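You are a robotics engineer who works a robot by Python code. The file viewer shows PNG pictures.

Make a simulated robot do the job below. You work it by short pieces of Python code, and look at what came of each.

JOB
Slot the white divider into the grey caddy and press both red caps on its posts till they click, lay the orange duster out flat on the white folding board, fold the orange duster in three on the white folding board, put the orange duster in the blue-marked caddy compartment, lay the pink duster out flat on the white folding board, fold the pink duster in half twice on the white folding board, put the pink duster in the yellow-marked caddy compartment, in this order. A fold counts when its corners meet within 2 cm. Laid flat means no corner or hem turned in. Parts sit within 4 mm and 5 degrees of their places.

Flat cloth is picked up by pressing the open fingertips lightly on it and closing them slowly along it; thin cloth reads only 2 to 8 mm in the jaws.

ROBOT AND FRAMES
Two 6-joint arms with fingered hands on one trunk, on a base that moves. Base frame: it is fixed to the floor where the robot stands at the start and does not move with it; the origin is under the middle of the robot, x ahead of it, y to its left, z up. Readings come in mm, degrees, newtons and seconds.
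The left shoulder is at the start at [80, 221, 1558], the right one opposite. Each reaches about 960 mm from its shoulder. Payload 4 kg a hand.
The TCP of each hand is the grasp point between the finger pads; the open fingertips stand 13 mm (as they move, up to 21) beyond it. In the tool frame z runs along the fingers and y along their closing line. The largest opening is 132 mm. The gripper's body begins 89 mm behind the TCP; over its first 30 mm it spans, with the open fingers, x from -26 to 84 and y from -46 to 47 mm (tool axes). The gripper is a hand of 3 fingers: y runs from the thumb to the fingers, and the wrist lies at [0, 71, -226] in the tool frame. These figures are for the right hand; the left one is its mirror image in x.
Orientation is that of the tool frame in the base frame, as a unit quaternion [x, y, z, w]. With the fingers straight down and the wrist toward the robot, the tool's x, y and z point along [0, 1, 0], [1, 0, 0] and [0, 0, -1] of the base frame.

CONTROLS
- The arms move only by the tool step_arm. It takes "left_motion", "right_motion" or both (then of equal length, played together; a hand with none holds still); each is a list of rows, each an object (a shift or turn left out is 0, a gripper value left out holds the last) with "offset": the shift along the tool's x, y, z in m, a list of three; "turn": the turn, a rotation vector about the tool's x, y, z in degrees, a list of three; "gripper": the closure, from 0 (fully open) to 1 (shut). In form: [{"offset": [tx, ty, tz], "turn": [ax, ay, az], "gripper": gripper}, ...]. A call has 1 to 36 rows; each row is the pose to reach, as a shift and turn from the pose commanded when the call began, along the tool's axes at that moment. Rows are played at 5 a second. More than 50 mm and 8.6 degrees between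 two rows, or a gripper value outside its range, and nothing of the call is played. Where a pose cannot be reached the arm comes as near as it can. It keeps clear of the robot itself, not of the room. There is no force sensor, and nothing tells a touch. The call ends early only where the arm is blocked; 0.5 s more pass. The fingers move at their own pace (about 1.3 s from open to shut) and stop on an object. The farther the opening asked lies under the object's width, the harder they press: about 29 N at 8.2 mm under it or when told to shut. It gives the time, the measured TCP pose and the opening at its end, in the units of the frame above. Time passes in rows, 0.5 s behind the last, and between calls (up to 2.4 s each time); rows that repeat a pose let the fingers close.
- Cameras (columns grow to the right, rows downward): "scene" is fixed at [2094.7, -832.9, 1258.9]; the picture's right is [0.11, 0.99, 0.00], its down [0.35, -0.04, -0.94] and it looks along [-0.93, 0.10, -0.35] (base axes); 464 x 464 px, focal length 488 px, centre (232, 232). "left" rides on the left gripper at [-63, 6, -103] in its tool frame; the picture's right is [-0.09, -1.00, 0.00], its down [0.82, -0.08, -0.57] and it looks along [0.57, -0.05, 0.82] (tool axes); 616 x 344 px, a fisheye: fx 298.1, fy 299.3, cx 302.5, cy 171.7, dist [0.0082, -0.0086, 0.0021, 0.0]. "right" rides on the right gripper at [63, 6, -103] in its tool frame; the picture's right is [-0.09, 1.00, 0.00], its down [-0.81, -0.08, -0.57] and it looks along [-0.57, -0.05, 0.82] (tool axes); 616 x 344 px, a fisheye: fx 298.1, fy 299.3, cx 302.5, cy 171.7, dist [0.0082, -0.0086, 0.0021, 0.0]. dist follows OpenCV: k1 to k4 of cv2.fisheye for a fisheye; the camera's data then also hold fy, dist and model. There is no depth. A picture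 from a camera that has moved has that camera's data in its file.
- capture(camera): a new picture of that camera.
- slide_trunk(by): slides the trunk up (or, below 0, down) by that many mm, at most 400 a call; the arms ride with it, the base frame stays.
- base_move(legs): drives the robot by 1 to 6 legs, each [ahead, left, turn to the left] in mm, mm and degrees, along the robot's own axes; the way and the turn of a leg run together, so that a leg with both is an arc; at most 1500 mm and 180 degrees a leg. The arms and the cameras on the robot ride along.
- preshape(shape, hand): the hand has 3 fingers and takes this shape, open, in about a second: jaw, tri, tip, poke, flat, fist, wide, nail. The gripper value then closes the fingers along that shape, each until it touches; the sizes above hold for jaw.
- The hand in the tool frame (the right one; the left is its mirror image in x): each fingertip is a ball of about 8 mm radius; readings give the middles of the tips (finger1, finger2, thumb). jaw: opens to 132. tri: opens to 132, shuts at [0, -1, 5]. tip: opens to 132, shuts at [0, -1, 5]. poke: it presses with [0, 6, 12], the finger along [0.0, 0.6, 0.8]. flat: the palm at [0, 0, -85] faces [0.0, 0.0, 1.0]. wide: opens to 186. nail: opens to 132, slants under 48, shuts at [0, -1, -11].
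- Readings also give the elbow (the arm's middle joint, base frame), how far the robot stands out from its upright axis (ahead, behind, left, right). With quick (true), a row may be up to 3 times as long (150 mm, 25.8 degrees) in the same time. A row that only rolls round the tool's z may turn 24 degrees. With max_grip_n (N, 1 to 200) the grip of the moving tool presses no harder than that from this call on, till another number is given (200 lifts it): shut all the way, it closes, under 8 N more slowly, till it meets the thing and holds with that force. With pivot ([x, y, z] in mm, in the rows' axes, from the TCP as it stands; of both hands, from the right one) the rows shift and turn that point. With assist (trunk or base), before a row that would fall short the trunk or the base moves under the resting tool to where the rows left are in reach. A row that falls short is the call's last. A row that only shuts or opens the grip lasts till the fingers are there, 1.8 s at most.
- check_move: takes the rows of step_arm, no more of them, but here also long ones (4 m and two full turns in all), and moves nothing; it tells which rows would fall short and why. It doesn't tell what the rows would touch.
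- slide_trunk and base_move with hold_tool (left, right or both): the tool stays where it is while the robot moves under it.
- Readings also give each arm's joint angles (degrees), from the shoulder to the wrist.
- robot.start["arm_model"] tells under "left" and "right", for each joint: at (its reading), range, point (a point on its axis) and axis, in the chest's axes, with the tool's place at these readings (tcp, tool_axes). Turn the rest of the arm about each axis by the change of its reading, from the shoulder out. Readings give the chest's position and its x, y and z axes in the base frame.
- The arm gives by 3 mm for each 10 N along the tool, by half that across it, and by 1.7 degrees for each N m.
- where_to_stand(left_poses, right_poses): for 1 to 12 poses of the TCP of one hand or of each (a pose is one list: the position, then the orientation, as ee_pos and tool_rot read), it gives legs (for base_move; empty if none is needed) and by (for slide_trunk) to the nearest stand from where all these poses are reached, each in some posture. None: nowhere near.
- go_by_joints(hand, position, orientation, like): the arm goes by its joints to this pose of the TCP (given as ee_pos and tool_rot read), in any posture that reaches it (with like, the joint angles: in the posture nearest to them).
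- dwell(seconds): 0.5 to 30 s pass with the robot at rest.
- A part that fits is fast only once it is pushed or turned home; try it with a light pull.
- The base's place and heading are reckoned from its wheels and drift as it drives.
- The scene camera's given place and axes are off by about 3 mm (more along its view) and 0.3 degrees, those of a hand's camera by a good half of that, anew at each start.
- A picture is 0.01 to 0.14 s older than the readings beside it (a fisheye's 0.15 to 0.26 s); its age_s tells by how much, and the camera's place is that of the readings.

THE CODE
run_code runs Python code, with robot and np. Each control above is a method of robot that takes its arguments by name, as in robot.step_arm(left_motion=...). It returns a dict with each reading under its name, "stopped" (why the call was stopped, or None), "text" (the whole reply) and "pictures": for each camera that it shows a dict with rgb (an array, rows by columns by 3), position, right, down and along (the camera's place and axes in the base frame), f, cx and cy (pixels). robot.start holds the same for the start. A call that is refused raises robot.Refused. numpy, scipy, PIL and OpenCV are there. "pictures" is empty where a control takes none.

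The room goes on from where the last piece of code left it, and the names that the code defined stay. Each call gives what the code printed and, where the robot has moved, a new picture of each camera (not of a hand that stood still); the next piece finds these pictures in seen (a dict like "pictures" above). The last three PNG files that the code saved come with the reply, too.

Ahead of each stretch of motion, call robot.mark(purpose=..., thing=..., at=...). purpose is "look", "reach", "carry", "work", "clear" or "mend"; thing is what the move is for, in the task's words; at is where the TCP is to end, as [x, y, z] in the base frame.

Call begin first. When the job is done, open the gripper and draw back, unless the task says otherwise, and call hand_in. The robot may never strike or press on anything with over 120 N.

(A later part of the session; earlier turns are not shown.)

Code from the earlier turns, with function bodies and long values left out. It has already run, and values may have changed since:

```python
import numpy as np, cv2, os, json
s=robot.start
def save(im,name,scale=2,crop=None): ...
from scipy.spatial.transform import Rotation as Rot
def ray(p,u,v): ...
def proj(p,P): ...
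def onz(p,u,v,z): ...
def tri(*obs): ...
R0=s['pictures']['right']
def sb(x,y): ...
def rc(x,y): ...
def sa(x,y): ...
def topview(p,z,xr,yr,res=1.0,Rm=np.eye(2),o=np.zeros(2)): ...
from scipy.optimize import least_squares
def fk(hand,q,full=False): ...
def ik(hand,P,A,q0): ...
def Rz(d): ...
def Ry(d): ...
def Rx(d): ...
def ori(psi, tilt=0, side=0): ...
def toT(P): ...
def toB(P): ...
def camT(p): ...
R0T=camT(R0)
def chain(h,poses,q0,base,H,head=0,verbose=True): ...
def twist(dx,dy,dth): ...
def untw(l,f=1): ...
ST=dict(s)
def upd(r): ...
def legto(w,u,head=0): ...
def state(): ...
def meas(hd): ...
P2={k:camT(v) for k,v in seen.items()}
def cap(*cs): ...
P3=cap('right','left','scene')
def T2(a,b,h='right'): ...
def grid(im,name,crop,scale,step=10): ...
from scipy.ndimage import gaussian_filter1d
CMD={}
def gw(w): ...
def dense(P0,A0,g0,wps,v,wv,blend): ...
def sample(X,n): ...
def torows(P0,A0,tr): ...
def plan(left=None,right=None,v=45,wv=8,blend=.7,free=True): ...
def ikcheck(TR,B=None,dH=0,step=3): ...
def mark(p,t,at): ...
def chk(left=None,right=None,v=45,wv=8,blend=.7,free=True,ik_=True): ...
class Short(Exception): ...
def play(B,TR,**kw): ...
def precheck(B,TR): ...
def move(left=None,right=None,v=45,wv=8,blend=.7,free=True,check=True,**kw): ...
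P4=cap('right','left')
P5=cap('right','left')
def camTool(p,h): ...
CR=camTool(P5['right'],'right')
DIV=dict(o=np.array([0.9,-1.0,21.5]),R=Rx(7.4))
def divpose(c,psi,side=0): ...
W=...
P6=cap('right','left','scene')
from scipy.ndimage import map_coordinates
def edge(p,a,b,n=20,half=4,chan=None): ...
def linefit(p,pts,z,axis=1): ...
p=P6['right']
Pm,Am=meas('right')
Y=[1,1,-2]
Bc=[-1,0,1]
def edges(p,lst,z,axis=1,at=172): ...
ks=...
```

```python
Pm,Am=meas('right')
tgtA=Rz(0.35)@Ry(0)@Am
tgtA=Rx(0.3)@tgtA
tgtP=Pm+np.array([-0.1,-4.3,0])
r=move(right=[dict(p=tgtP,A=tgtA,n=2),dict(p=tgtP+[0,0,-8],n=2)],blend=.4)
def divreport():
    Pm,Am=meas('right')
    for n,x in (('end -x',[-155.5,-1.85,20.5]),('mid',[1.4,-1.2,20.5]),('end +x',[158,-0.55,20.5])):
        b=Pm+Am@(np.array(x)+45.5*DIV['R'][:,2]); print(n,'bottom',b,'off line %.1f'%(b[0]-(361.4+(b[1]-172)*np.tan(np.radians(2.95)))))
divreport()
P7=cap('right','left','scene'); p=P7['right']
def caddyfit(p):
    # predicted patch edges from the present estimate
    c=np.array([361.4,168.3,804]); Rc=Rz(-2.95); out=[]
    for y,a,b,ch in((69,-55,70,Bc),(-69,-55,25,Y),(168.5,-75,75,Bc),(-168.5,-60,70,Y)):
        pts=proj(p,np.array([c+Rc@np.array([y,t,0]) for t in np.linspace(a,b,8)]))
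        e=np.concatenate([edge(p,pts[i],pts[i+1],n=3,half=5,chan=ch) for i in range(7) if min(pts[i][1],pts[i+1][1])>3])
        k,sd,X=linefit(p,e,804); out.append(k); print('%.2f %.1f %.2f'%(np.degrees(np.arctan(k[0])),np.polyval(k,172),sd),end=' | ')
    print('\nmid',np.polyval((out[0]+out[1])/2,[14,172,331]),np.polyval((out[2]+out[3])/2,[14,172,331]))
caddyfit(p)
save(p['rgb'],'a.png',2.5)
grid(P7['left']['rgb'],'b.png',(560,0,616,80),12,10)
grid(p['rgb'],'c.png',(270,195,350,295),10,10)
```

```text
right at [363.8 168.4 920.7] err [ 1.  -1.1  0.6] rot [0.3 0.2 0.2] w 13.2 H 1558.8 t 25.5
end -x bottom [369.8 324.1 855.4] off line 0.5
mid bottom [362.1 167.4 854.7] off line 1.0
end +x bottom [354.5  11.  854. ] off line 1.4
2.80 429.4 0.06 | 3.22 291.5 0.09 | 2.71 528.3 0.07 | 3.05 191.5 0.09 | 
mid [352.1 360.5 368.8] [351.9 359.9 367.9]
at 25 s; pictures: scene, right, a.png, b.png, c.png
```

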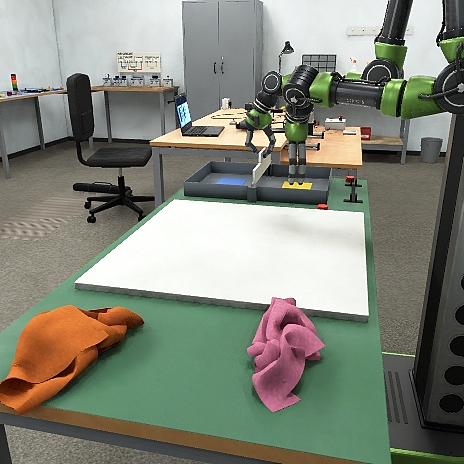

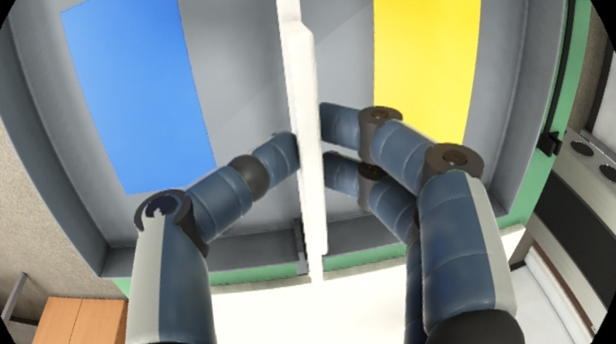

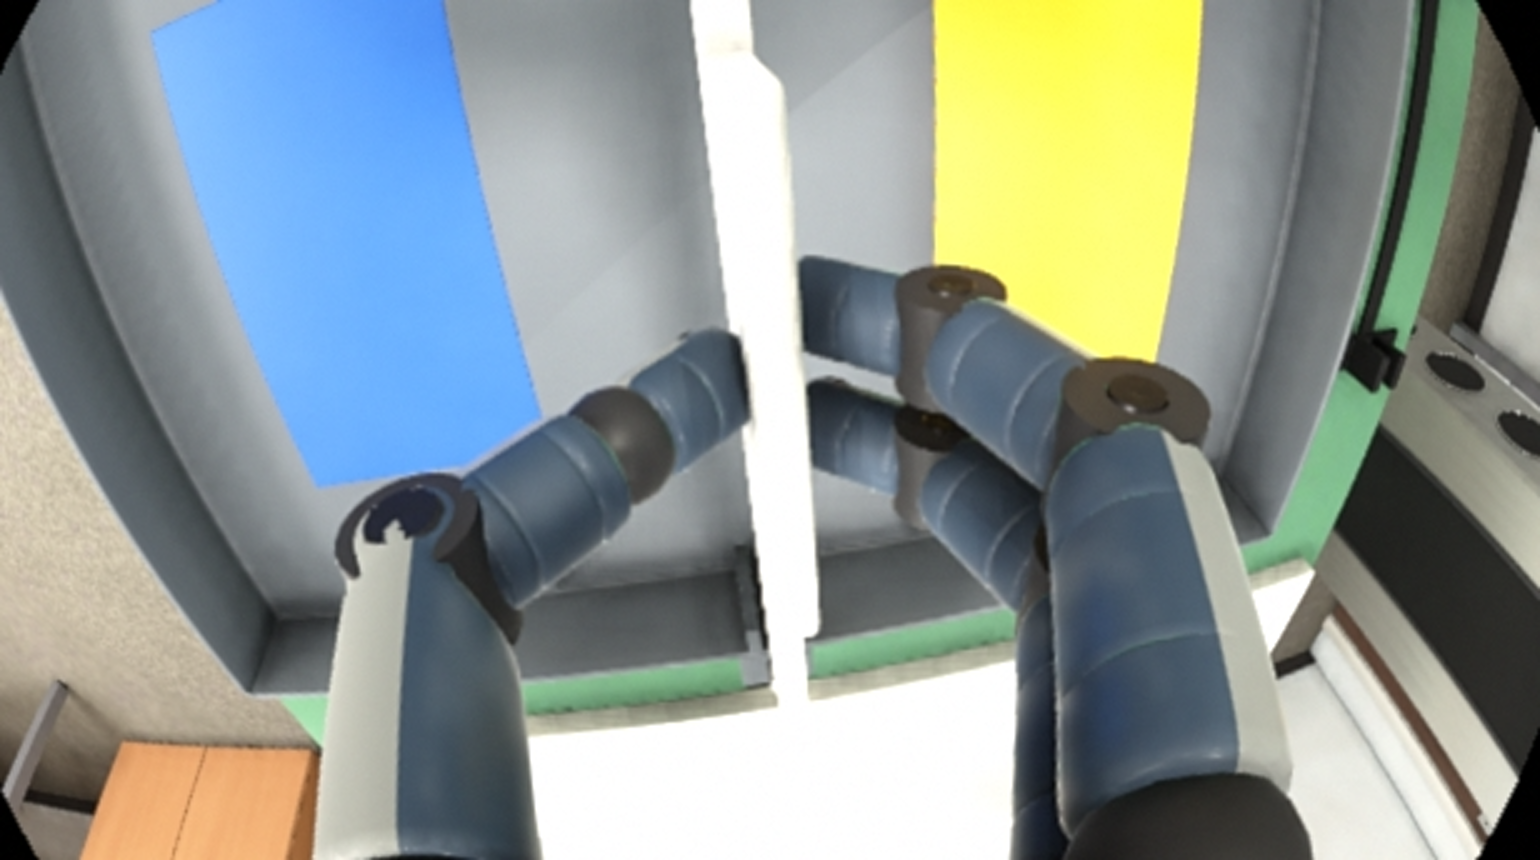

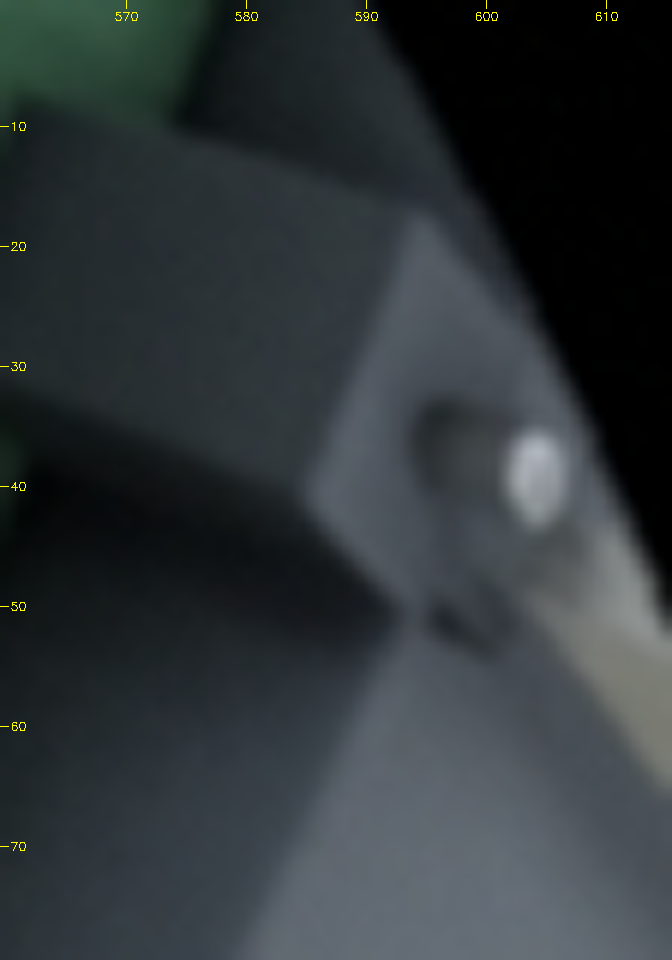

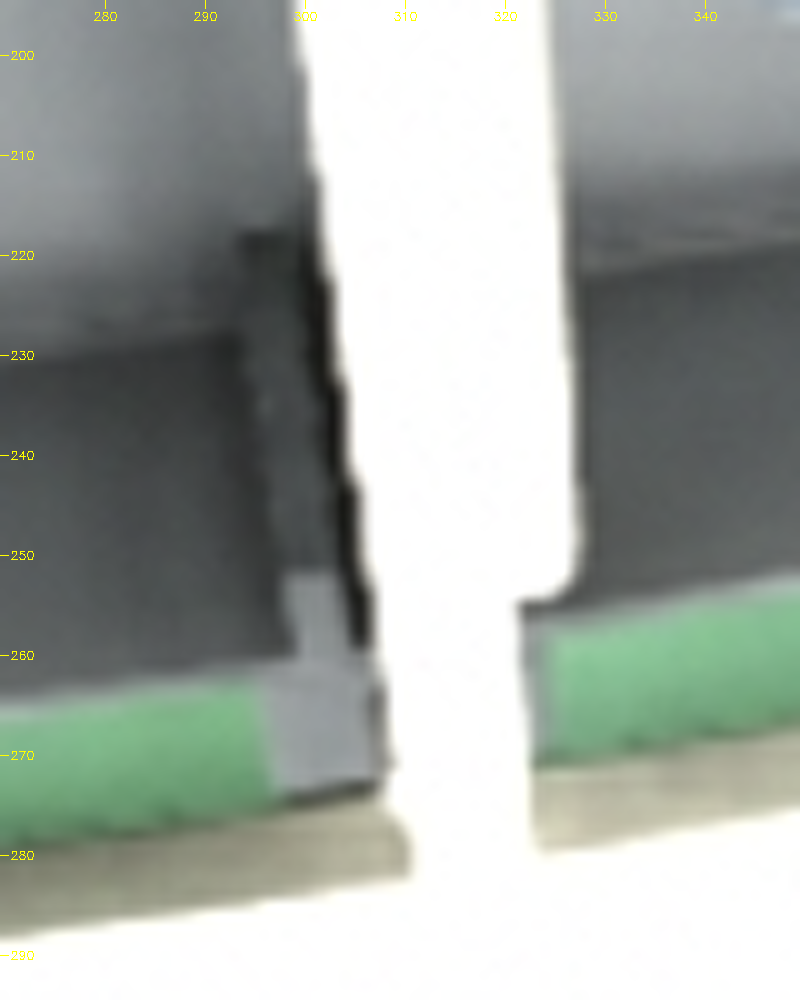

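```python
def divfit(p,pr=True):
    c=dict(p); 
    for k in('position','right','down','along'): c[k]=CR[k]
    G=[1,0,0]
    eL=np.r_[edge(p,(277,3),(289,118),n=10,half=5,chan=G),edge(p,(298,190),(307,262),n=8,half=4,chan=G)]
    eT=np.r_[edge(p,(314.5,42),(319,96),n=6,half=4,chan=G),edge(p,(324,195),(327,245),n=6,half=4,chan=G)]
    eP=np.r_[edge(p,(299.5,2),(300.5,16),n=4,half=4,chan=G),edge(p,(322,259),(323,272),n=4,half=3,chan=G)]
    out=[]
    for e,z in((eL,65.5),(eP,20.5),(eT,-14)):
        X=np.array([onz(c,u,v,z) for u,v in e]); k=np.polyfit(X[:,0],X[:,1],1); out.append(k)
        if pr: print('z',z,'y0 %.2f yaw %.2f sd %.2f'%(k[1],np.degrees(k[0]),np.std(np.polyval(k,X[:,0])-X[:,1])))
    return out
for q in (P5['right'],P6['right'],P7['right']): divfit(q); print()
p=P7['right']
print('rib inner',onz(p,304.3,258,850),'rib outer',onz(p,299,258,850),'boss',onz(p,296.3,268,850),onz(p,325,264,850),'inner wall',onz(p,298.5,260.5,850), 'div edge',onz(p,306.7,258,855))
print('floor/wall',onz(p,280,229.3,804),onz(p,335,221,804),'blue end',onz(p,*rc(316,487),804),onz(p,*rc(152,32),804))
```

```text
z 65.5 y0 -10.90 yaw 0.31 sd 0.05
z 20.5 y0 2.73 yaw 0.24 sd 0.06
z -14 y0 6.70 yaw 0.31 sd 0.06

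z 65.5 y0 -11.64 yaw 0.35 sd 0.09
z 20.5 y0 2.42 yaw 0.17 sd 0.11
z -14 y0 6.50 yaw 0.14 sd 0.12

z 65.5 y0 -10.58 yaw 0.35 sd 0.12
z 20.5 y0 2.73 yaw 0.19 sd 0.08
z -14 y0 6.18 yaw 0.16 sd 0.11

rib inner [372.9 322.3 850. ] rib outer [377.6 320.9 850. ] boss [382.3 335.2 850. ] [355.  337.6 850. ] inner wall [378.6 324.4 850. ] div edge [370.7 316.7 855. ]
floor/wall [392.7 326.3 804. ] [335.1 329.8 804. ] blue end [531.9 247.8 804. ] [522.5  71.7 804. ]
at 25 s; pictures: none, as the robot has not moved
```

```python
Pm,Am=meas('right')
for x in (-155.5,1.4,158):
    b=Pm+Am@np.array([x,-6.2+0.0052*x,65.5]); print(b,'off %.2f'%(b[0]-np.interp(b[1],[0,172,340],[351.3,360.2,368.8])))
print(Am@Rx(5.7))
```

```text
[369.1 324.2 855.7] off 1.10
[361.3 167.5 854.9] off 1.33
[353.5  11.  854.2] off 1.65
[[-0. -1. -0.]
 [-1.  0.  0.]
 [-0.  0. -1.]]
at 25 s; pictures: none, as the robot has not moved
```

```python
r=robot.capture(camera='right'); print([k for k in r]); print(r['text'])
def toolfromcam(p,C):
    Rc=np.array([p['right'],p['down'],p['along']]).T; Rt=np.array([C['right'],C['down'],C['along']]).T
    A=Rc@Rt.T; return p['position']-A@C['position'],A
for q in (P7['right'],camT(r['pictures']['right'])):
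    P,A=toolfromcam(q,CR); print(P,Pm,np.degrees(Rot.from_matrix(A@Am.T).as_rotvec()).round(2).tolist())
    for x in (-155.5,1.4,158):
        b=P+A@np.array([x,-6.2+0.0052*x,65.5]); print(b,'off %.2f'%(b[0]-np.interp(b[1],[0,172,340],[351.3,360.2,368.8])))
    caddyfit(q)
print([np.round(CR[k],4).tolist() for k in('position','right','down','along')])
A0=Rot.from_quat(s['right_tool_rot']).as_matrix(); print(((R0['position']-s['right_ee_pos'])@A0).round(2).tolist(),[(R0[k]@A0).round(4).tolist() for k in('right','down','along')])
```

```text
['stopped', 'text', 'taken', 'pictures']
taken
[361.4 169.9 919.5] [363.8 168.4 920.7] [0.02, -0.01, 0.1]
[366.5 325.6 854.5] off -1.59
[358.9 168.9 853.8] off -1.10
[351.4  12.5 853.1] off -0.53
2.80 429.4 0.06 | 3.22 291.5 0.09 | 2.71 528.3 0.07 | 3.05 191.5 0.09 | 
mid [352.1 360.5 368.8] [351.9 359.9 367.9]
[361.4 169.9 919.5] [363.8 168.4 920.7] [0.02, -0.01, 0.1]
[366.5 325.6 854.5] off -1.59
[358.9 168.9 853.8] off -1.10
[351.4  12.5 853.1] off -0.53
2.82 429.4 0.05 | 3.20 291.5 0.10 | 2.71 528.2 0.07 | 3.03 191.6 0.07 | 
mid [352.1 360.4 368.8] [352.  359.9 367.9]
[[62.3951, 4.7758, -101.8474], [-0.0948, 0.9955, 0.0007], [-0.8147, -0.0772, -0.5747], [-0.5721, -0.0551, 0.8184]]
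[64.3, 6.41, -102.12] [[-0.0921, 0.9958, -0.0017], [-0.815, -0.0764, -0.5745], [-0.5721, -0.0515, 0.8184]]
at 25 s; pictures: none, as the robot has not moved
```

```python
Pc,Ac=CMD['right']
bt=np.array([1.4,-6.2,65.5]); b0=Pc+Ac@bt
A1=Rz(-0.19)@Ac@Rx(1.5)
print('tilt',np.degrees(np.arccos(-Ac[2,2])),np.degrees(np.arccos(-A1[2,2])))
P1=b0+np.array([1.1,-0.6,0])-A1@bt
r=move(right=[dict(p=P1+[0,0,-1],A=A1,n=2),dict(n=1),dict(p=P1+[0,0,-12],n=4)],blend=.3,free=False)
print(r['pictures'].keys())
for c,q in r['pictures'].items():
    if c=='right': print(camTool(camT(q),'right')['position'])
P8=cap('right','left','scene'); p=P8['right']
divfit(p); caddyfit(p); P,A=toolfromcam(p,CR); print(P)
for x in (-155.5,1.4,158): print(P+A@np.array([x,-6.2+0.0052*x,65.5]))
save(p['rgb'],'a.png',2.5)
grid(P8['left']['rgb'],'b.png',(560,0,616,80),12,10)
grid(P8['scene']['rgb'],'c.png',(220,130,310,210),12,10)
```

```text
tilt 7.323219096576594 5.823226891830536
  right at [361.9 168.6 906.4] err [-0.2 -0.4 -1.7] rot [ 0.2  0.1 -0.2] w 13.1 H 1558.8 t 27.4
dict_keys([])
z 65.5 y0 -10.44 yaw 0.07 sd 0.07
z 20.5 y0 2.64 yaw -0.00 sd 0.12
z -14 y0 6.16 yaw 0.03 sd 0.09
3.03 430.0 0.37 | 3.22 291.3 0.09 | 2.66 529.2 0.06 | 3.13 191.1 0.06 | 
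mid [352.1 360.7 369.3] [352.1 360.1 368.2]
[360.5 168.7 908.2]
[368.7 324.1 842.7]
[359.9 167.5 842.4]
[351.1  11.1 842.2]
at 27 s; pictures: scene, right, a.png, b.png, c.png
```

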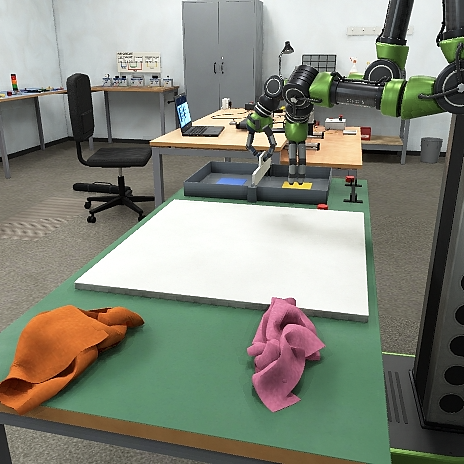

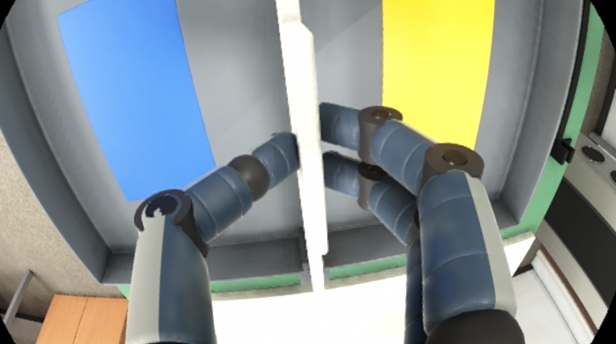

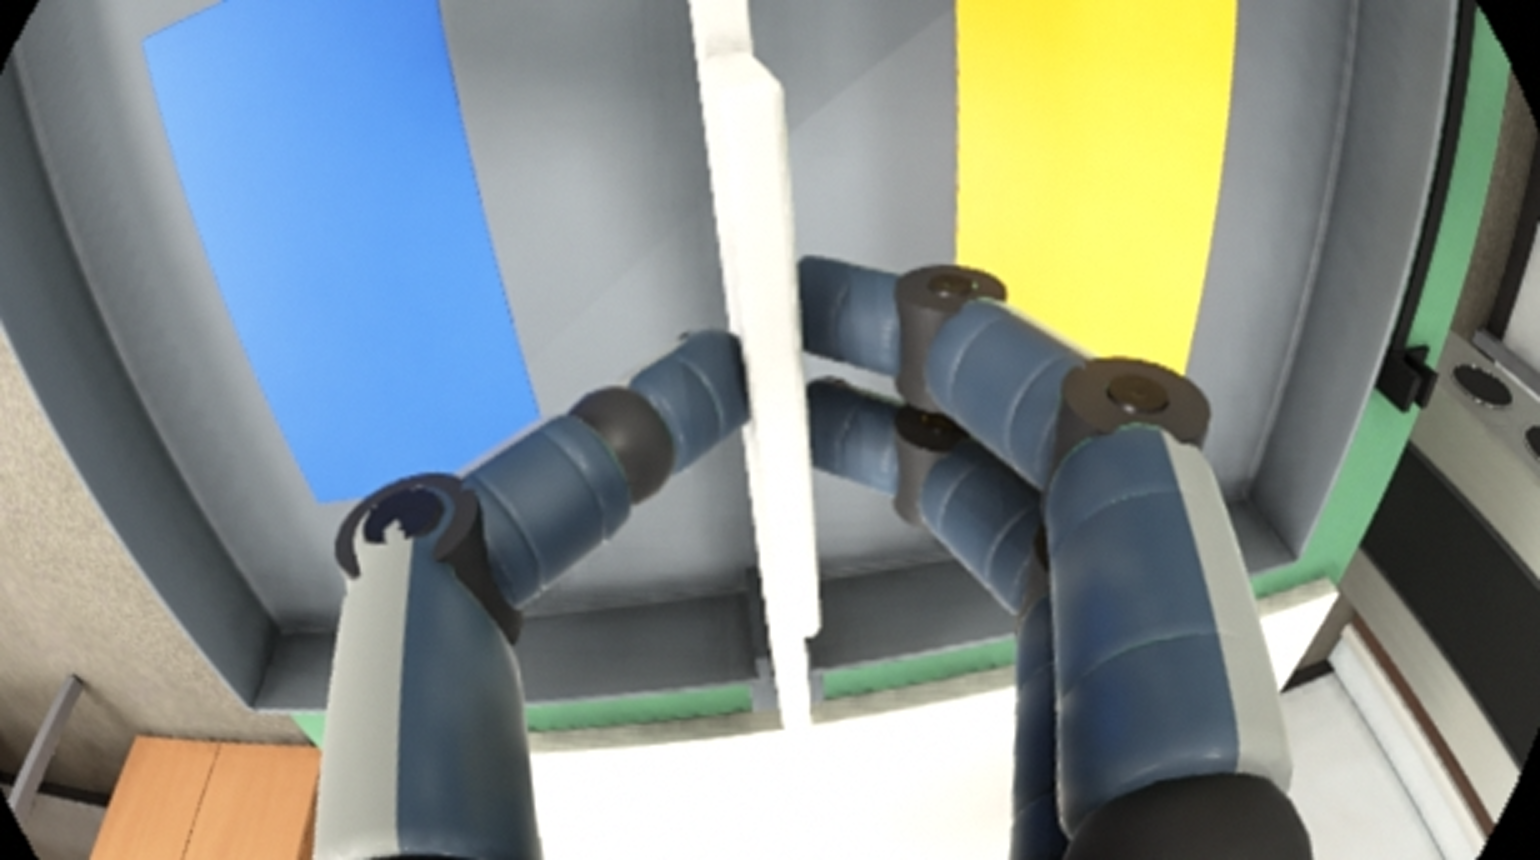

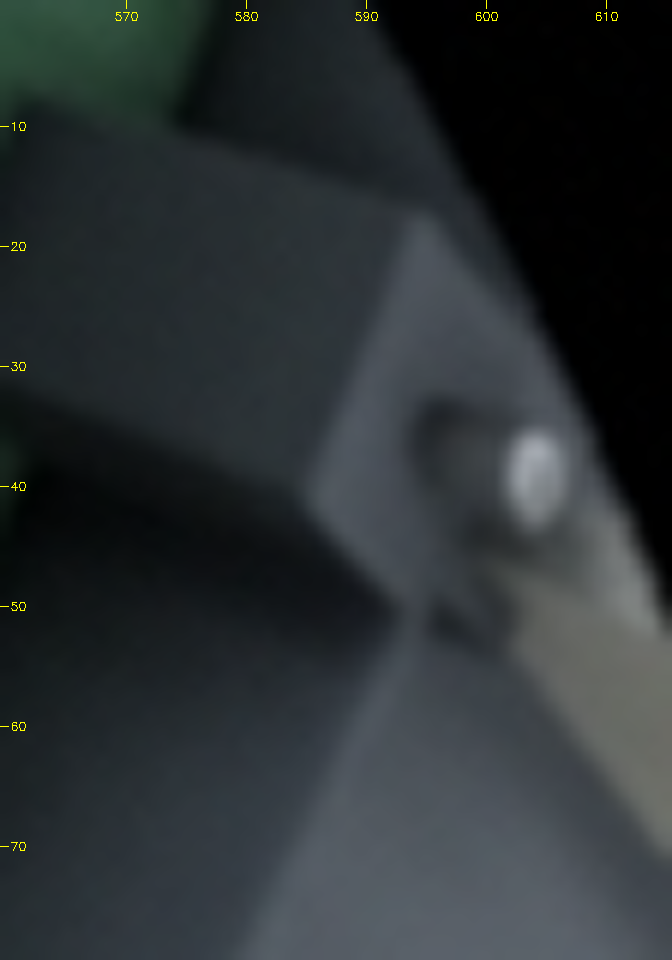

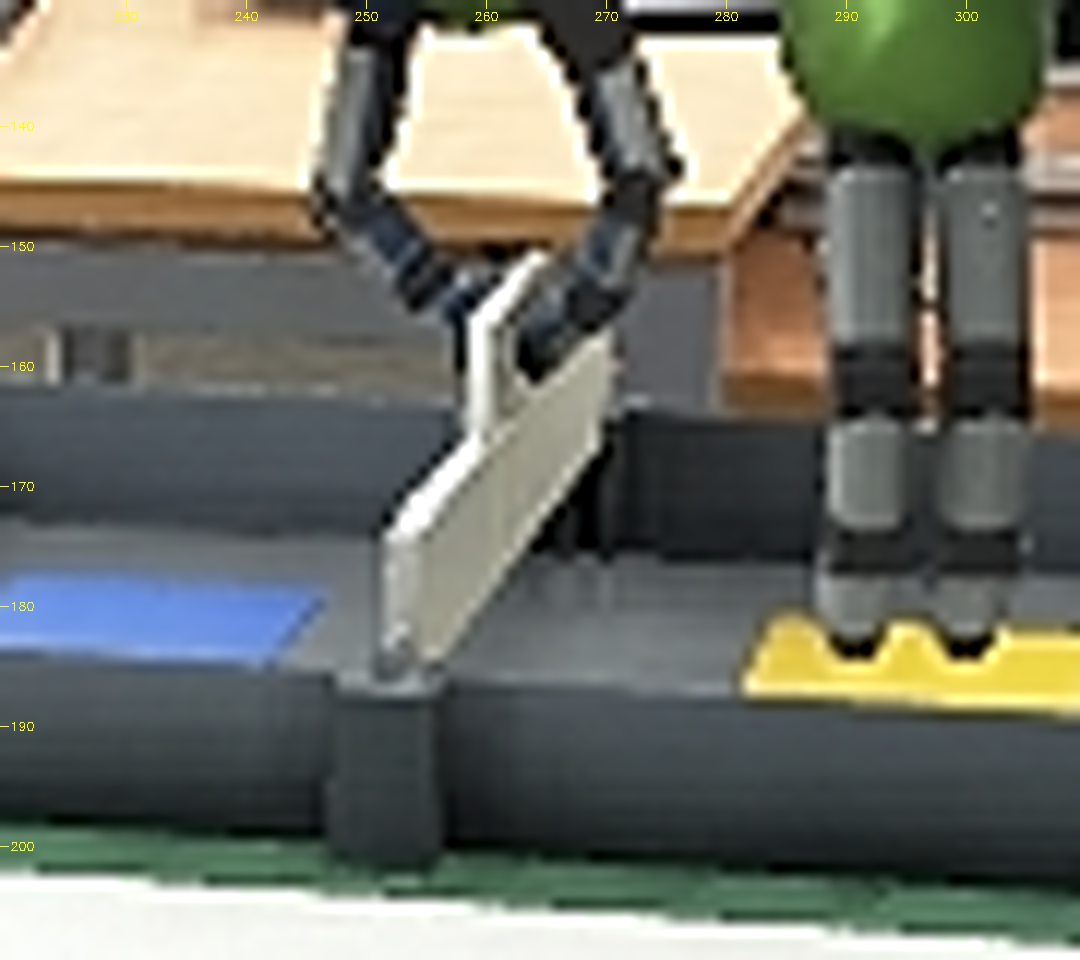

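```python
Pc,Ac=CMD['right']
mark('work','white divider',Pc+[0,0,-41])
r=move(right=[dict(p=Pc+[0,0,-32],v=8),dict(p=Pc+[0,0,-42],v=3.5)],blend=.3,free=False)
P9=cap('right','left','scene'); p=P9['right']
divfit(p); P,A=toolfromcam(p,CR); print(P)
save(p['rgb'],'a.png',2.5)
grid(P9['left']['rgb'],'b.png',(560,0,616,80),12,10)
grid(P9['scene']['rgb'],'c.png',(220,130,310,210),12,10)
```

```text
right at [363.1 168.  868.7] err [ 0.9 -0.9  2.6] rot [-0.1 -0.2 -0.2] w 13.5 H 1557.7 t 29.1
z 65.5 y0 -9.73 yaw 0.08 sd 0.07
z 20.5 y0 3.04 yaw -0.04 sd 0.09
z -14 y0 6.15 yaw 0.06 sd 0.04
[362.5 168.8 869.4]
at 29 s; pictures: scene, right, a.png, b.png, c.png
```

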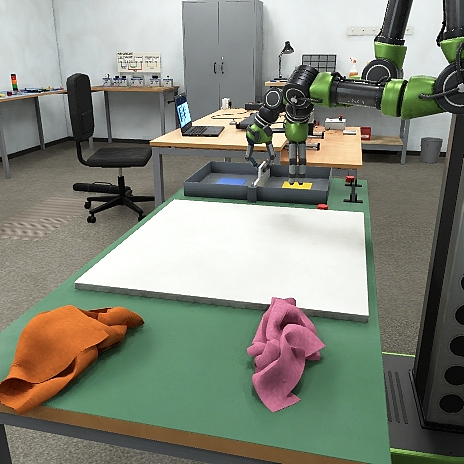

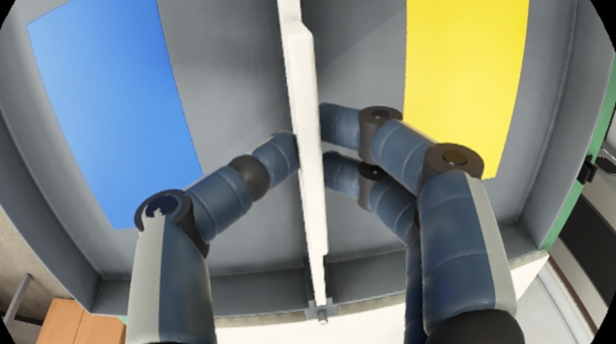

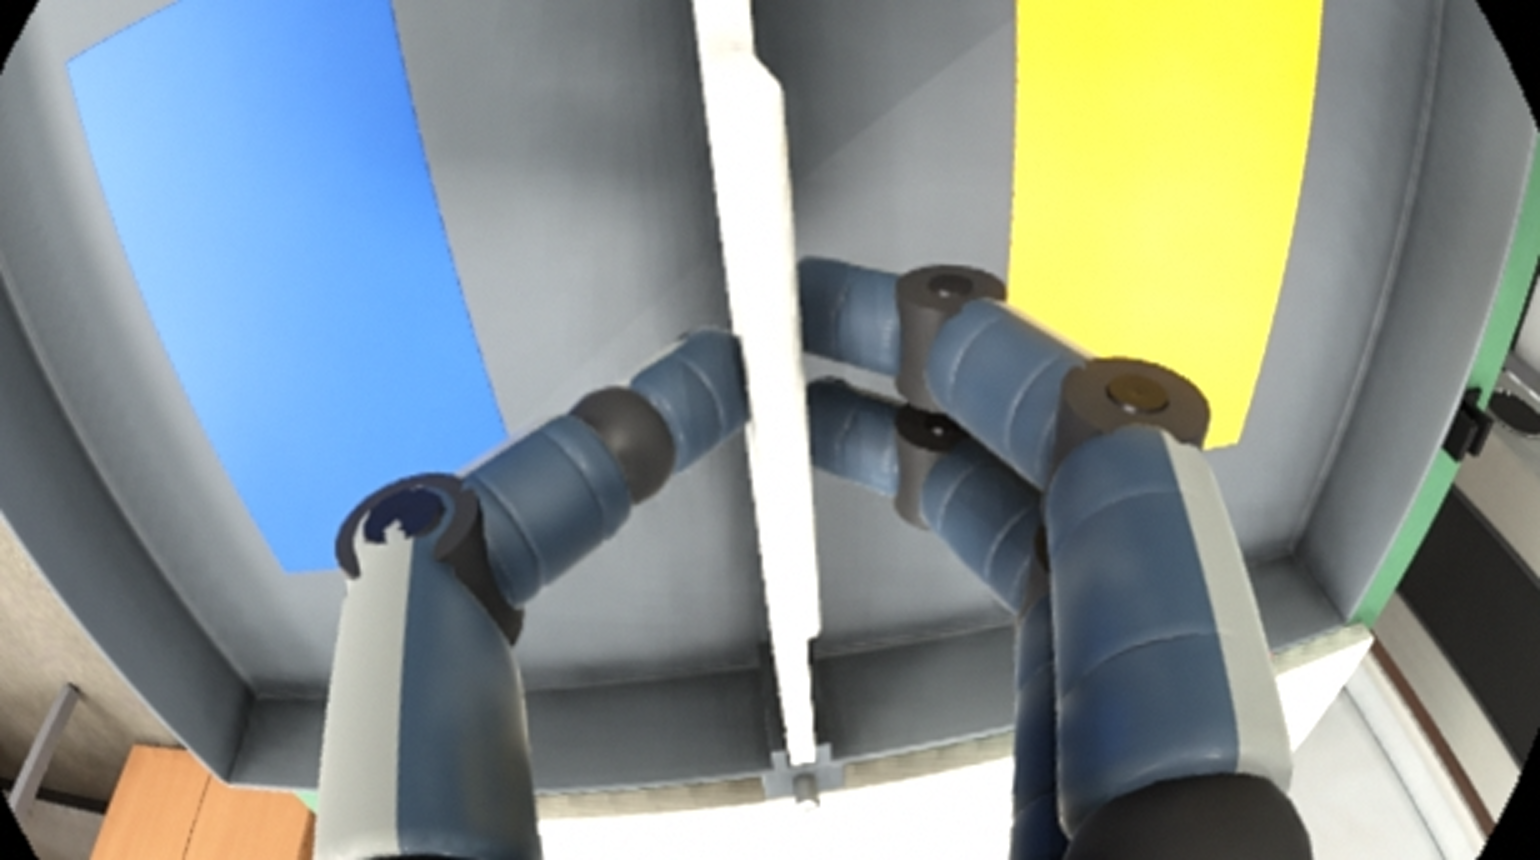

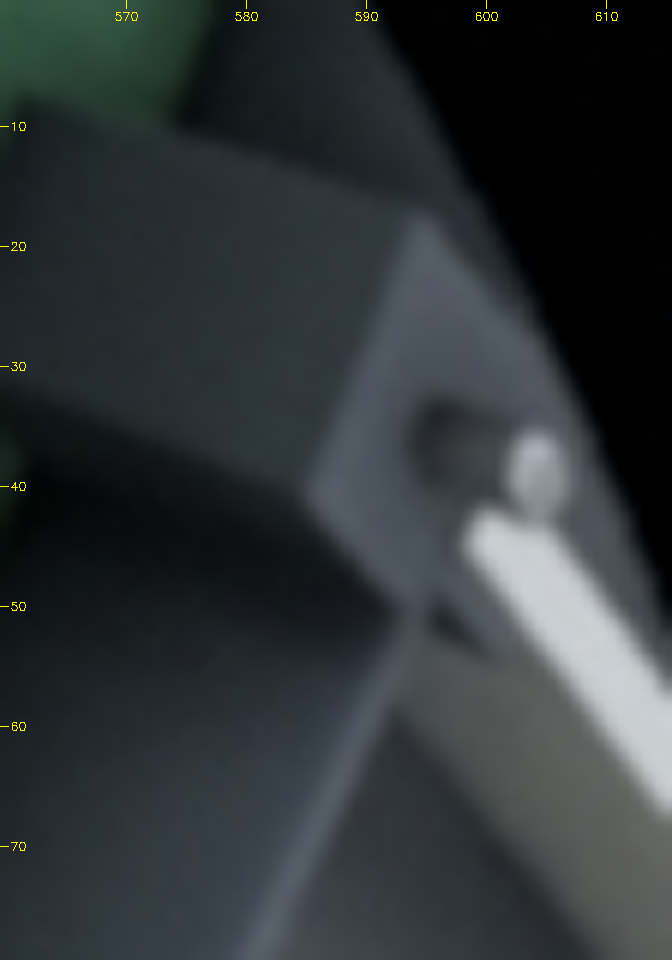

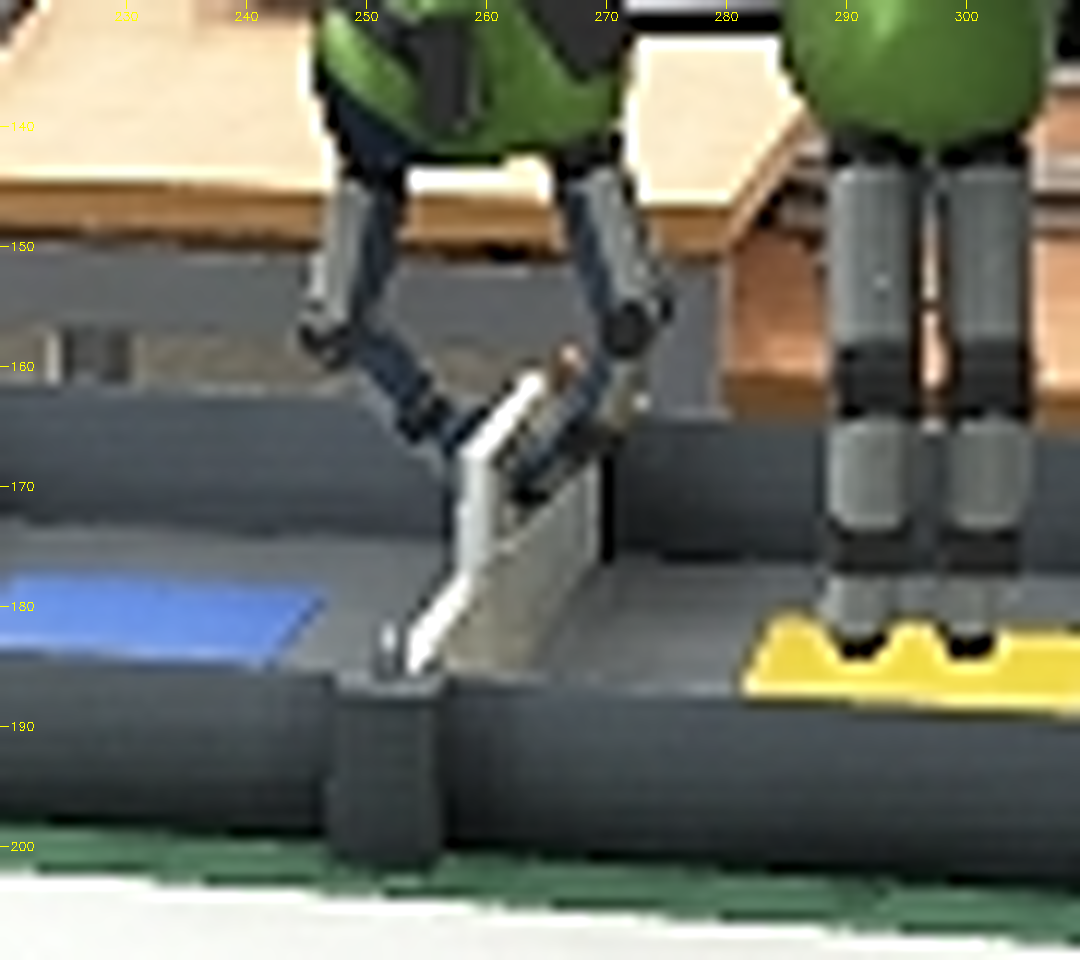

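```python
def redblob(p,near,rad=25,thr=40):
    im=p['rgb'].astype(int); m=((im[...,0]-np.maximum(im[...,1],im[...,2]))>thr).astype(np.uint8)
    n,lab,st,cen=cv2.connectedComponentsWithStats(m)
    i=1+np.argmin(np.linalg.norm(cen[1:]-near,axis=1)); return (lab==i),cen[i],st[i]
from scipy.spatial import ConvexHull
def cylmask(p,c,r,h,shape,ss=4,box=None,A=np.eye(3)):
    t=np.linspace(0,2*np.pi,48,endpoint=False)
    pts=np.r_[np.c_[r*np.cos(t),r*np.sin(t),0*t],np.c_[r*np.cos(t),r*np.sin(t),0*t+h]]@A.T+c
    return proj(p,pts)
def sdist(poly,pts):
    H=ConvexHull(poly).equations; return (pts@H[:,:2].T+H[:,2]).max(1)
def contour(p,near,rad=45):
    from skimage import measure
def redcontour(p,near):
    im=p['rgb'].astype(float); f=(im[...,0]-im[...,1])/(im[...,0]+im[...,1]+20)
    up=cv2.resize(f.astype(np.float32),None,fx=4,fy=4,interpolation=cv2.INTER_LINEAR)
    m=(up>0.27).astype(np.uint8); cs,_=cv2.findContours(m,cv2.RETR_EXTERNAL,cv2.CHAIN_APPROX_NONE)
    cs=[(c[:,0,:]+.5)/4-.5 for c in cs if len(c)>40]
    return min(cs,key=lambda c:np.linalg.norm(c.mean(0)-near))
def capfit(obs,x0,fix=None):
    cs=[redcontour(p,proj(p,np.r_[x0[:2],808]))[::3] for p in obs]
    def f(x):
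        r,h=fix if fix else x[2:4]
        return np.concatenate([sdist(cylmask(p,np.r_[x[:2],800],r,h,None),c) for p,c in zip(obs,cs)])
    r=least_squares(f,x0[:2] if fix else x0,loss='soft_l1',f_scale=.4); return r.x.round(1),np.abs(r.fun).mean().round(2)
for nm,q in(('P3l',P3['left']),('P2l',P2['left']),('P4r',P4['right']),('P5r',P5['right'])): print(nm,capfit([q],[147,402,13,16]))
print('R0',capfit([R0T],[60,40,13,16]),capfit([R0T],[134,410,13,16]))
print('cap1',capfit([P9['left']],[55,30],(13,16)),capfit([P4['left']],[55,30],(13,16)))
```

```text
P3l (array([144.2, 401.4,  15.6,  15.7]), np.float64(0.11))
P2l (array([148.6, 402. ,  15.9,  15.3]), np.float64(0.2))
P4r (array([149.5, 400.3,  15.2,  16.3]), np.float64(0.11))
P5r (array([152.4, 401.6,  14.9,  16.4]), np.float64(0.1))
R0 (array([61.4, 36.8, 15.4, 15.7]), np.float64(0.13)) (array([139.7, 416.6,  14.9,  15.1]), np.float64(0.2))
cap1 (array([49.8, 18.6]), np.float64(0.18)) (array([49.5, 18.8]), np.float64(0.21))
at 29 s; pictures: none, as the robot has not moved
```

```python
Pc,Ac=CMD['right']
mark('clear','white divider',Pc+[0,0,50])
r=move(right=[dict(p=Pc+[0,0,3],g=gw(20),n=2),dict(g=gw(45),n=2)],blend=.2,free=False)
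mark('reach','red caps',[56,24,812])
Rr=[dict(p=Pc+[0,0,55],v=25),dict(p=[250,100,930],A=ori(-175,4),g=gw(60)),dict(p=[80,30,895]),dict(p=[56,24,868],A=ori(-175,3.5),v=25)]
L=[dict(p=[200,500,925],A=ori(65,3),g=gw(60)),dict(p=[152,410,890],A=ori(30,3.5)),dict(p=[148,401.5,868],v=25)]
r=move(L,Rr,free=['left'])
P10=cap('right','left'); state()
print(capfit([P10['right']],[56,24,15,16]),capfit([P10['left']],[148,401,15,16]))
print(ST['left_fingertips'],ST['right_fingertips'])
```

```text
right at [362.  168.8 868.1] err [-0.1 -0.1 -1. ] rot [ 0.  -0.1 -0.2] w 43.4 H 1557.6 t 31.5
  left at [148.8 401.6 869.2] err [0.8 0.1 1.2] rot [-0.   0.   0.2] w 61.6 H 1558.2 t 35.3
  right at [ 57.2  23.5 866.9] err [ 1.2 -0.5 -1.1] rot [ 0.4 -0.1 -0.1] w 59.5 H 1558.2 t 35.3
t 35.3 base [-113.3  521.2] -0.5 H 1558.2
left [148.8 401.6 869.2] y [0.86, 0.5, 0.06] z [0.052, 0.031, -0.998] psi 30.2 w 61.6 [-53.1, 2.2, 0.0, 79.7, 36.3, -87.1, 80.0]
right [ 57.2  23.5 866.9] y [-0.99, -0.09, 0.06] z [-0.06, 0.002, -0.998] psi -175.1 w 59.5 [82.2, -13.3, 0.0, 94.7, 37.1, -82.0, 86.8]
(array([51.8, 22.9, 15.6, 15.7]), np.float64(0.16)) (array([148.8, 403.9,  16.2,  16.2]), np.float64(0.18))
[[-12.1, 38.5, 4.8], [12.4, 39.3, 5.2], [0.5, -40.7, 4.6]] [[12.4, 38.0, 5.4], [-12.0, 37.6, 4.9], [-0.4, -38.3, 3.8]]
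at 35 s; pictures: scene, right, left
```

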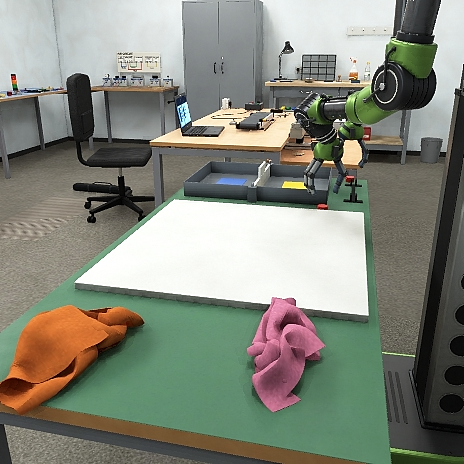

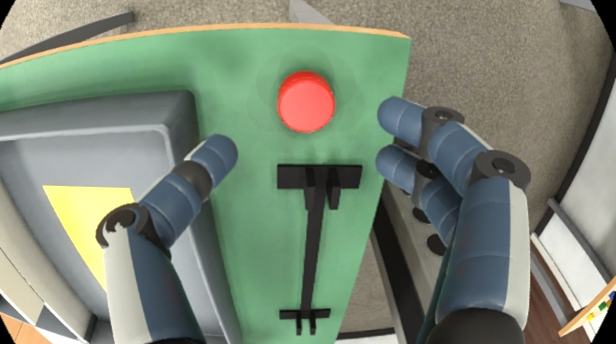

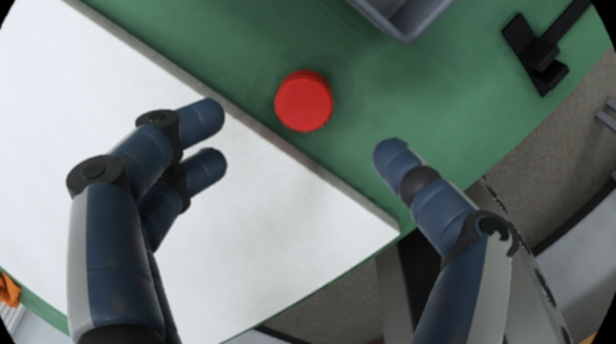

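```python
print(onz(P10['right'],165,130,850),onz(P10['right'],192,91,800))
c1=np.array([52.3,22.9]);c2=np.array([149,403.3])
def Ltip(A,c,z): return np.r_[c,z]-A@np.array([0,0,4.])
AL=ori(8,2.0);AR=ori(-168,2.5)
L=[dict(p=Ltip(AL,c2,845),A=AL,g=gw(48),v=15),dict(p=Ltip(AL,c2,810.3),v=10)]
Rr=[dict(p=Ltip(AR,c1,845),A=AR,g=gw(46),v=15),dict(p=Ltip(AR,c1,810.3),v=10)]
r=move(L,Rr,free=False)
print(ST['left_fingertips'],ST['right_fingertips'])
cl=[dict(g=gw(30),gv=.04),dict(g=gw(18),gv=.05),dict(n=2)]
r=move(cl,cl,blend=0,free=False)
P11=cap('right','left'); state()
print(ST['left_fingertips'],ST['right_fingertips'])
save(P11['right']['rgb'],'a.png',5,(200,60,440,240));save(P11['left']['rgb'],'b.png',5,(180,60,420,240))
```

```text
[118.8  16.4 850. ] [119.2  15.6 800. ]
  left at [149.4 403.7 814.9] err [0.5 0.4 0.6] rot [-0.4  0.1  0. ] w 47.7 H 1558.1 t 38.5
  right at [ 53.9  22.7 832.3] err [ 1.5 -0.2 18. ] rot [ 0.1 -2.7  0.5] w 42.9 H 1558.1 t 38.5
[[-11.9, 31.5, 5.6], [12.2, 32.0, 4.9], [0.1, -32.8, 4.0]] [[11.2, 29.8, 4.7], [-11.7, 30.7, 4.9], [0.6, -30.8, 3.6]]
  left at [146.9 404.6 817.2] err [-1.9  1.3  2.9] rot [-0.2 -0.1  0.2] w 26.6 H 1557.4 t 42.5
  right at [ 50.6  19.6 828.4] err [-1.9 -3.3 14.1] rot [-0.7 -0.3  0.3] w 16.7 H 1557.4 t 42.5
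t 42.5 base [-113.5  521.2] -0.5 H 1557.4
left [146.9 404.6 817.2] y [0.99, 0.14, 0.04] z [0.037, 0.001, -0.999] psi 8.2 w 26.6 [-53.0, 9.8, 0.0, 60.4, 33.0, -90.4, 55.8]
right [ 50.6  19.6 828.4] y [-0.98, -0.21, 0.04] z [-0.038, -0.021, -0.999] psi -167.7 w 16.7 [83.8, -9.6, 0.0, 84.1, 37.8, -81.4, 75.1]
[[-12.5, 20.8, 4.0], [11.8, 21.1, 4.9], [0.7, -17.4, 1.2]] [[12.1, 16.9, 4.8], [-12.6, 16.8, 5.4], [-0.2, -5.5, -1.2]]
at 43 s; pictures: scene, right, left, a.png, b.png
```

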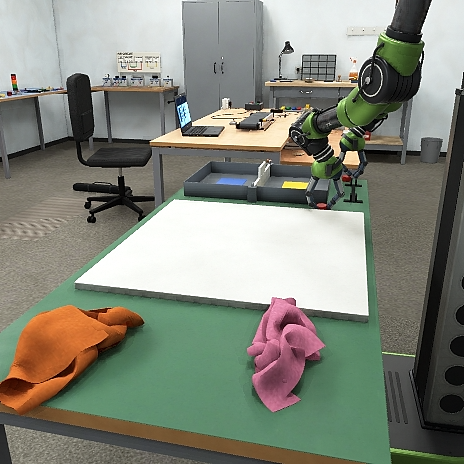

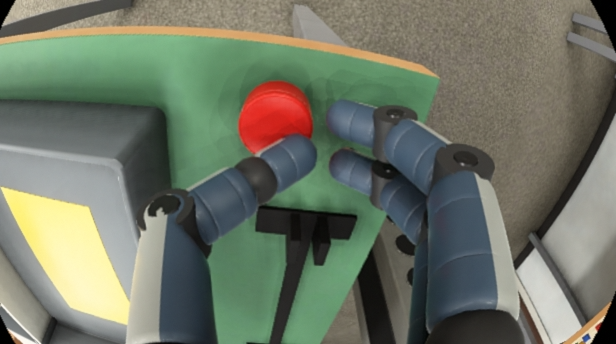

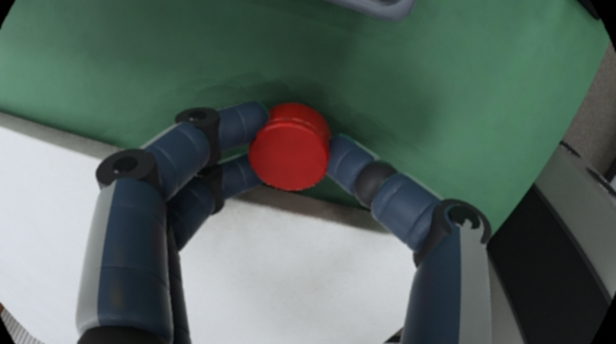

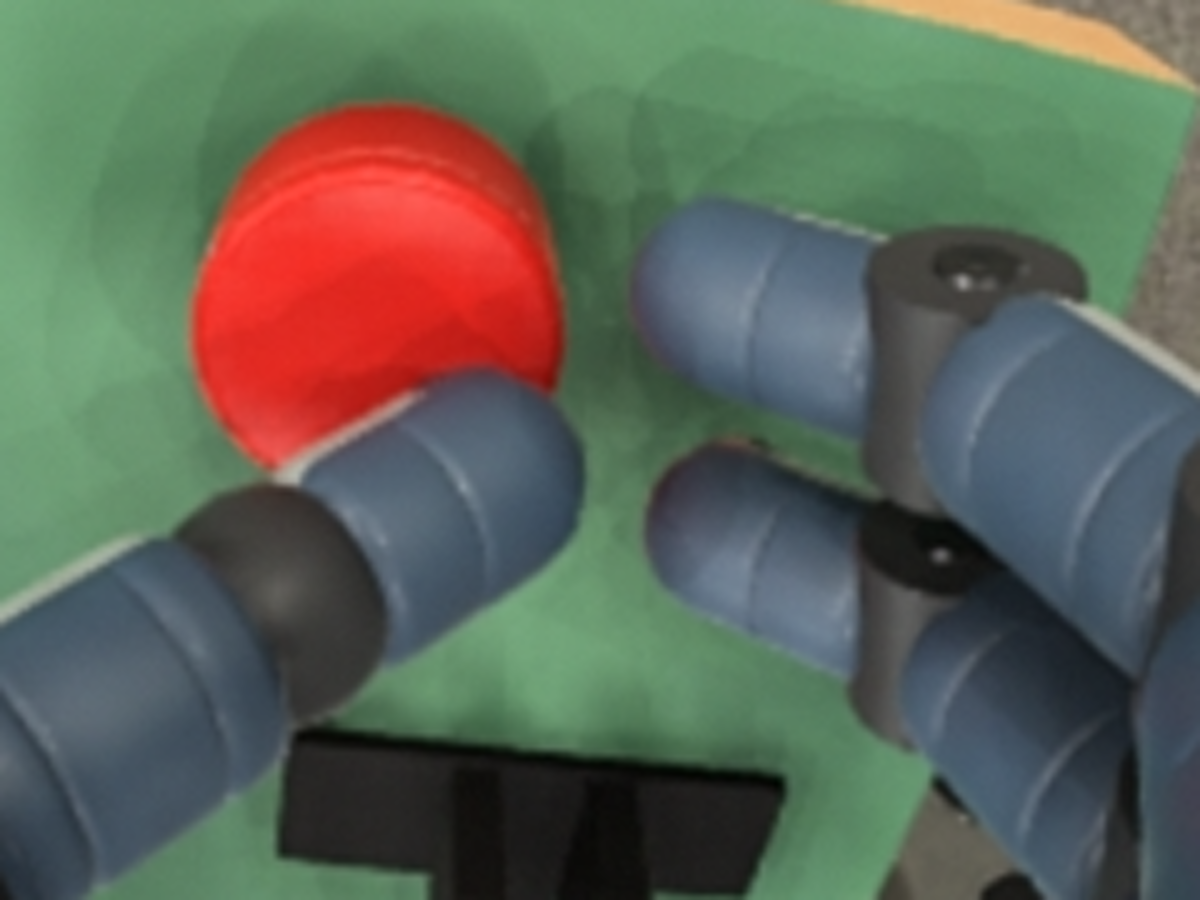

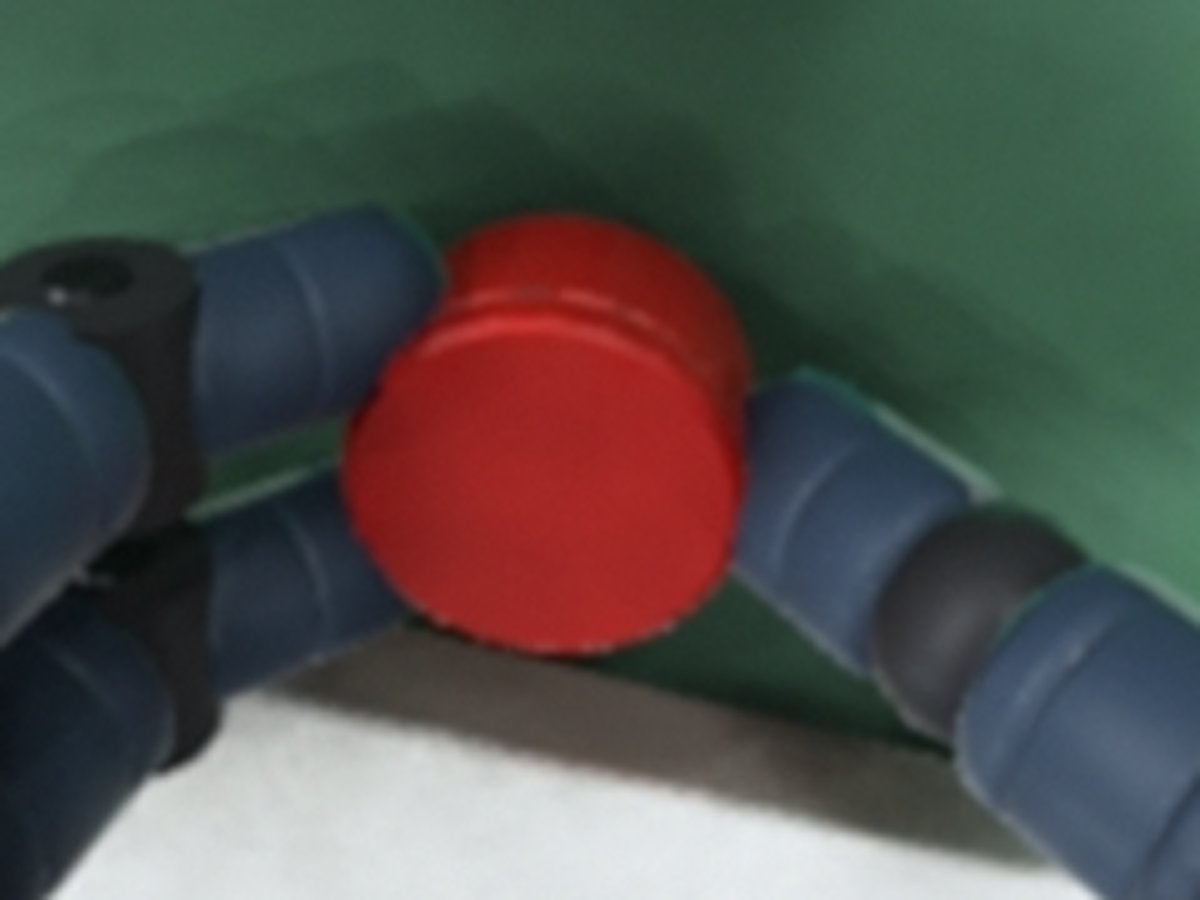

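```python
p=P11['right']
print(capfit([p],[58,20],(15.4,16)))
print('caddy corner',onz(p,161,110,800),'tablecorner',onz(p,438,77,800),onz(P10['right'],409,39,800))
print('rack',onz(p,259,207,803),onz(p,356,215,803),onz(P10['right'],278,165,803),onz(P10['right'],362,165,803))
print('yellow',onz(p,1,188,804),onz(p,64,198,804),onz(P10['right'],43,185,804),onz(P10['right'],130,187,804))
save(p['rgb'],'a.png',2.5)
sc=cap('scene')['scene']
grid(sc['rgb'],'b.png',(280,110,400,220),9,10)
grid(P9['scene']['rgb'],'c.png',(280,110,400,220),9,10)
```

```text
(array([61.8, 14.6]), np.float64(3.25))
caddy corner [119.4  17.5 800. ] tablecorner [-14.  -13.8 800. ] [ -9.7 -13.9 800. ]
rack [ 67.3  71.9 803. ] [ 10.1  73.4 803. ] [ 69.5  69.3 803. ] [ 12.5  71.7 803. ]
yellow [283.5  82.7 804. ] [205.2  81.4 804. ] [280.7  78.5 804. ] [183.2  82.8 804. ]
at 43 s; pictures: a.png, b.png, c.png
```

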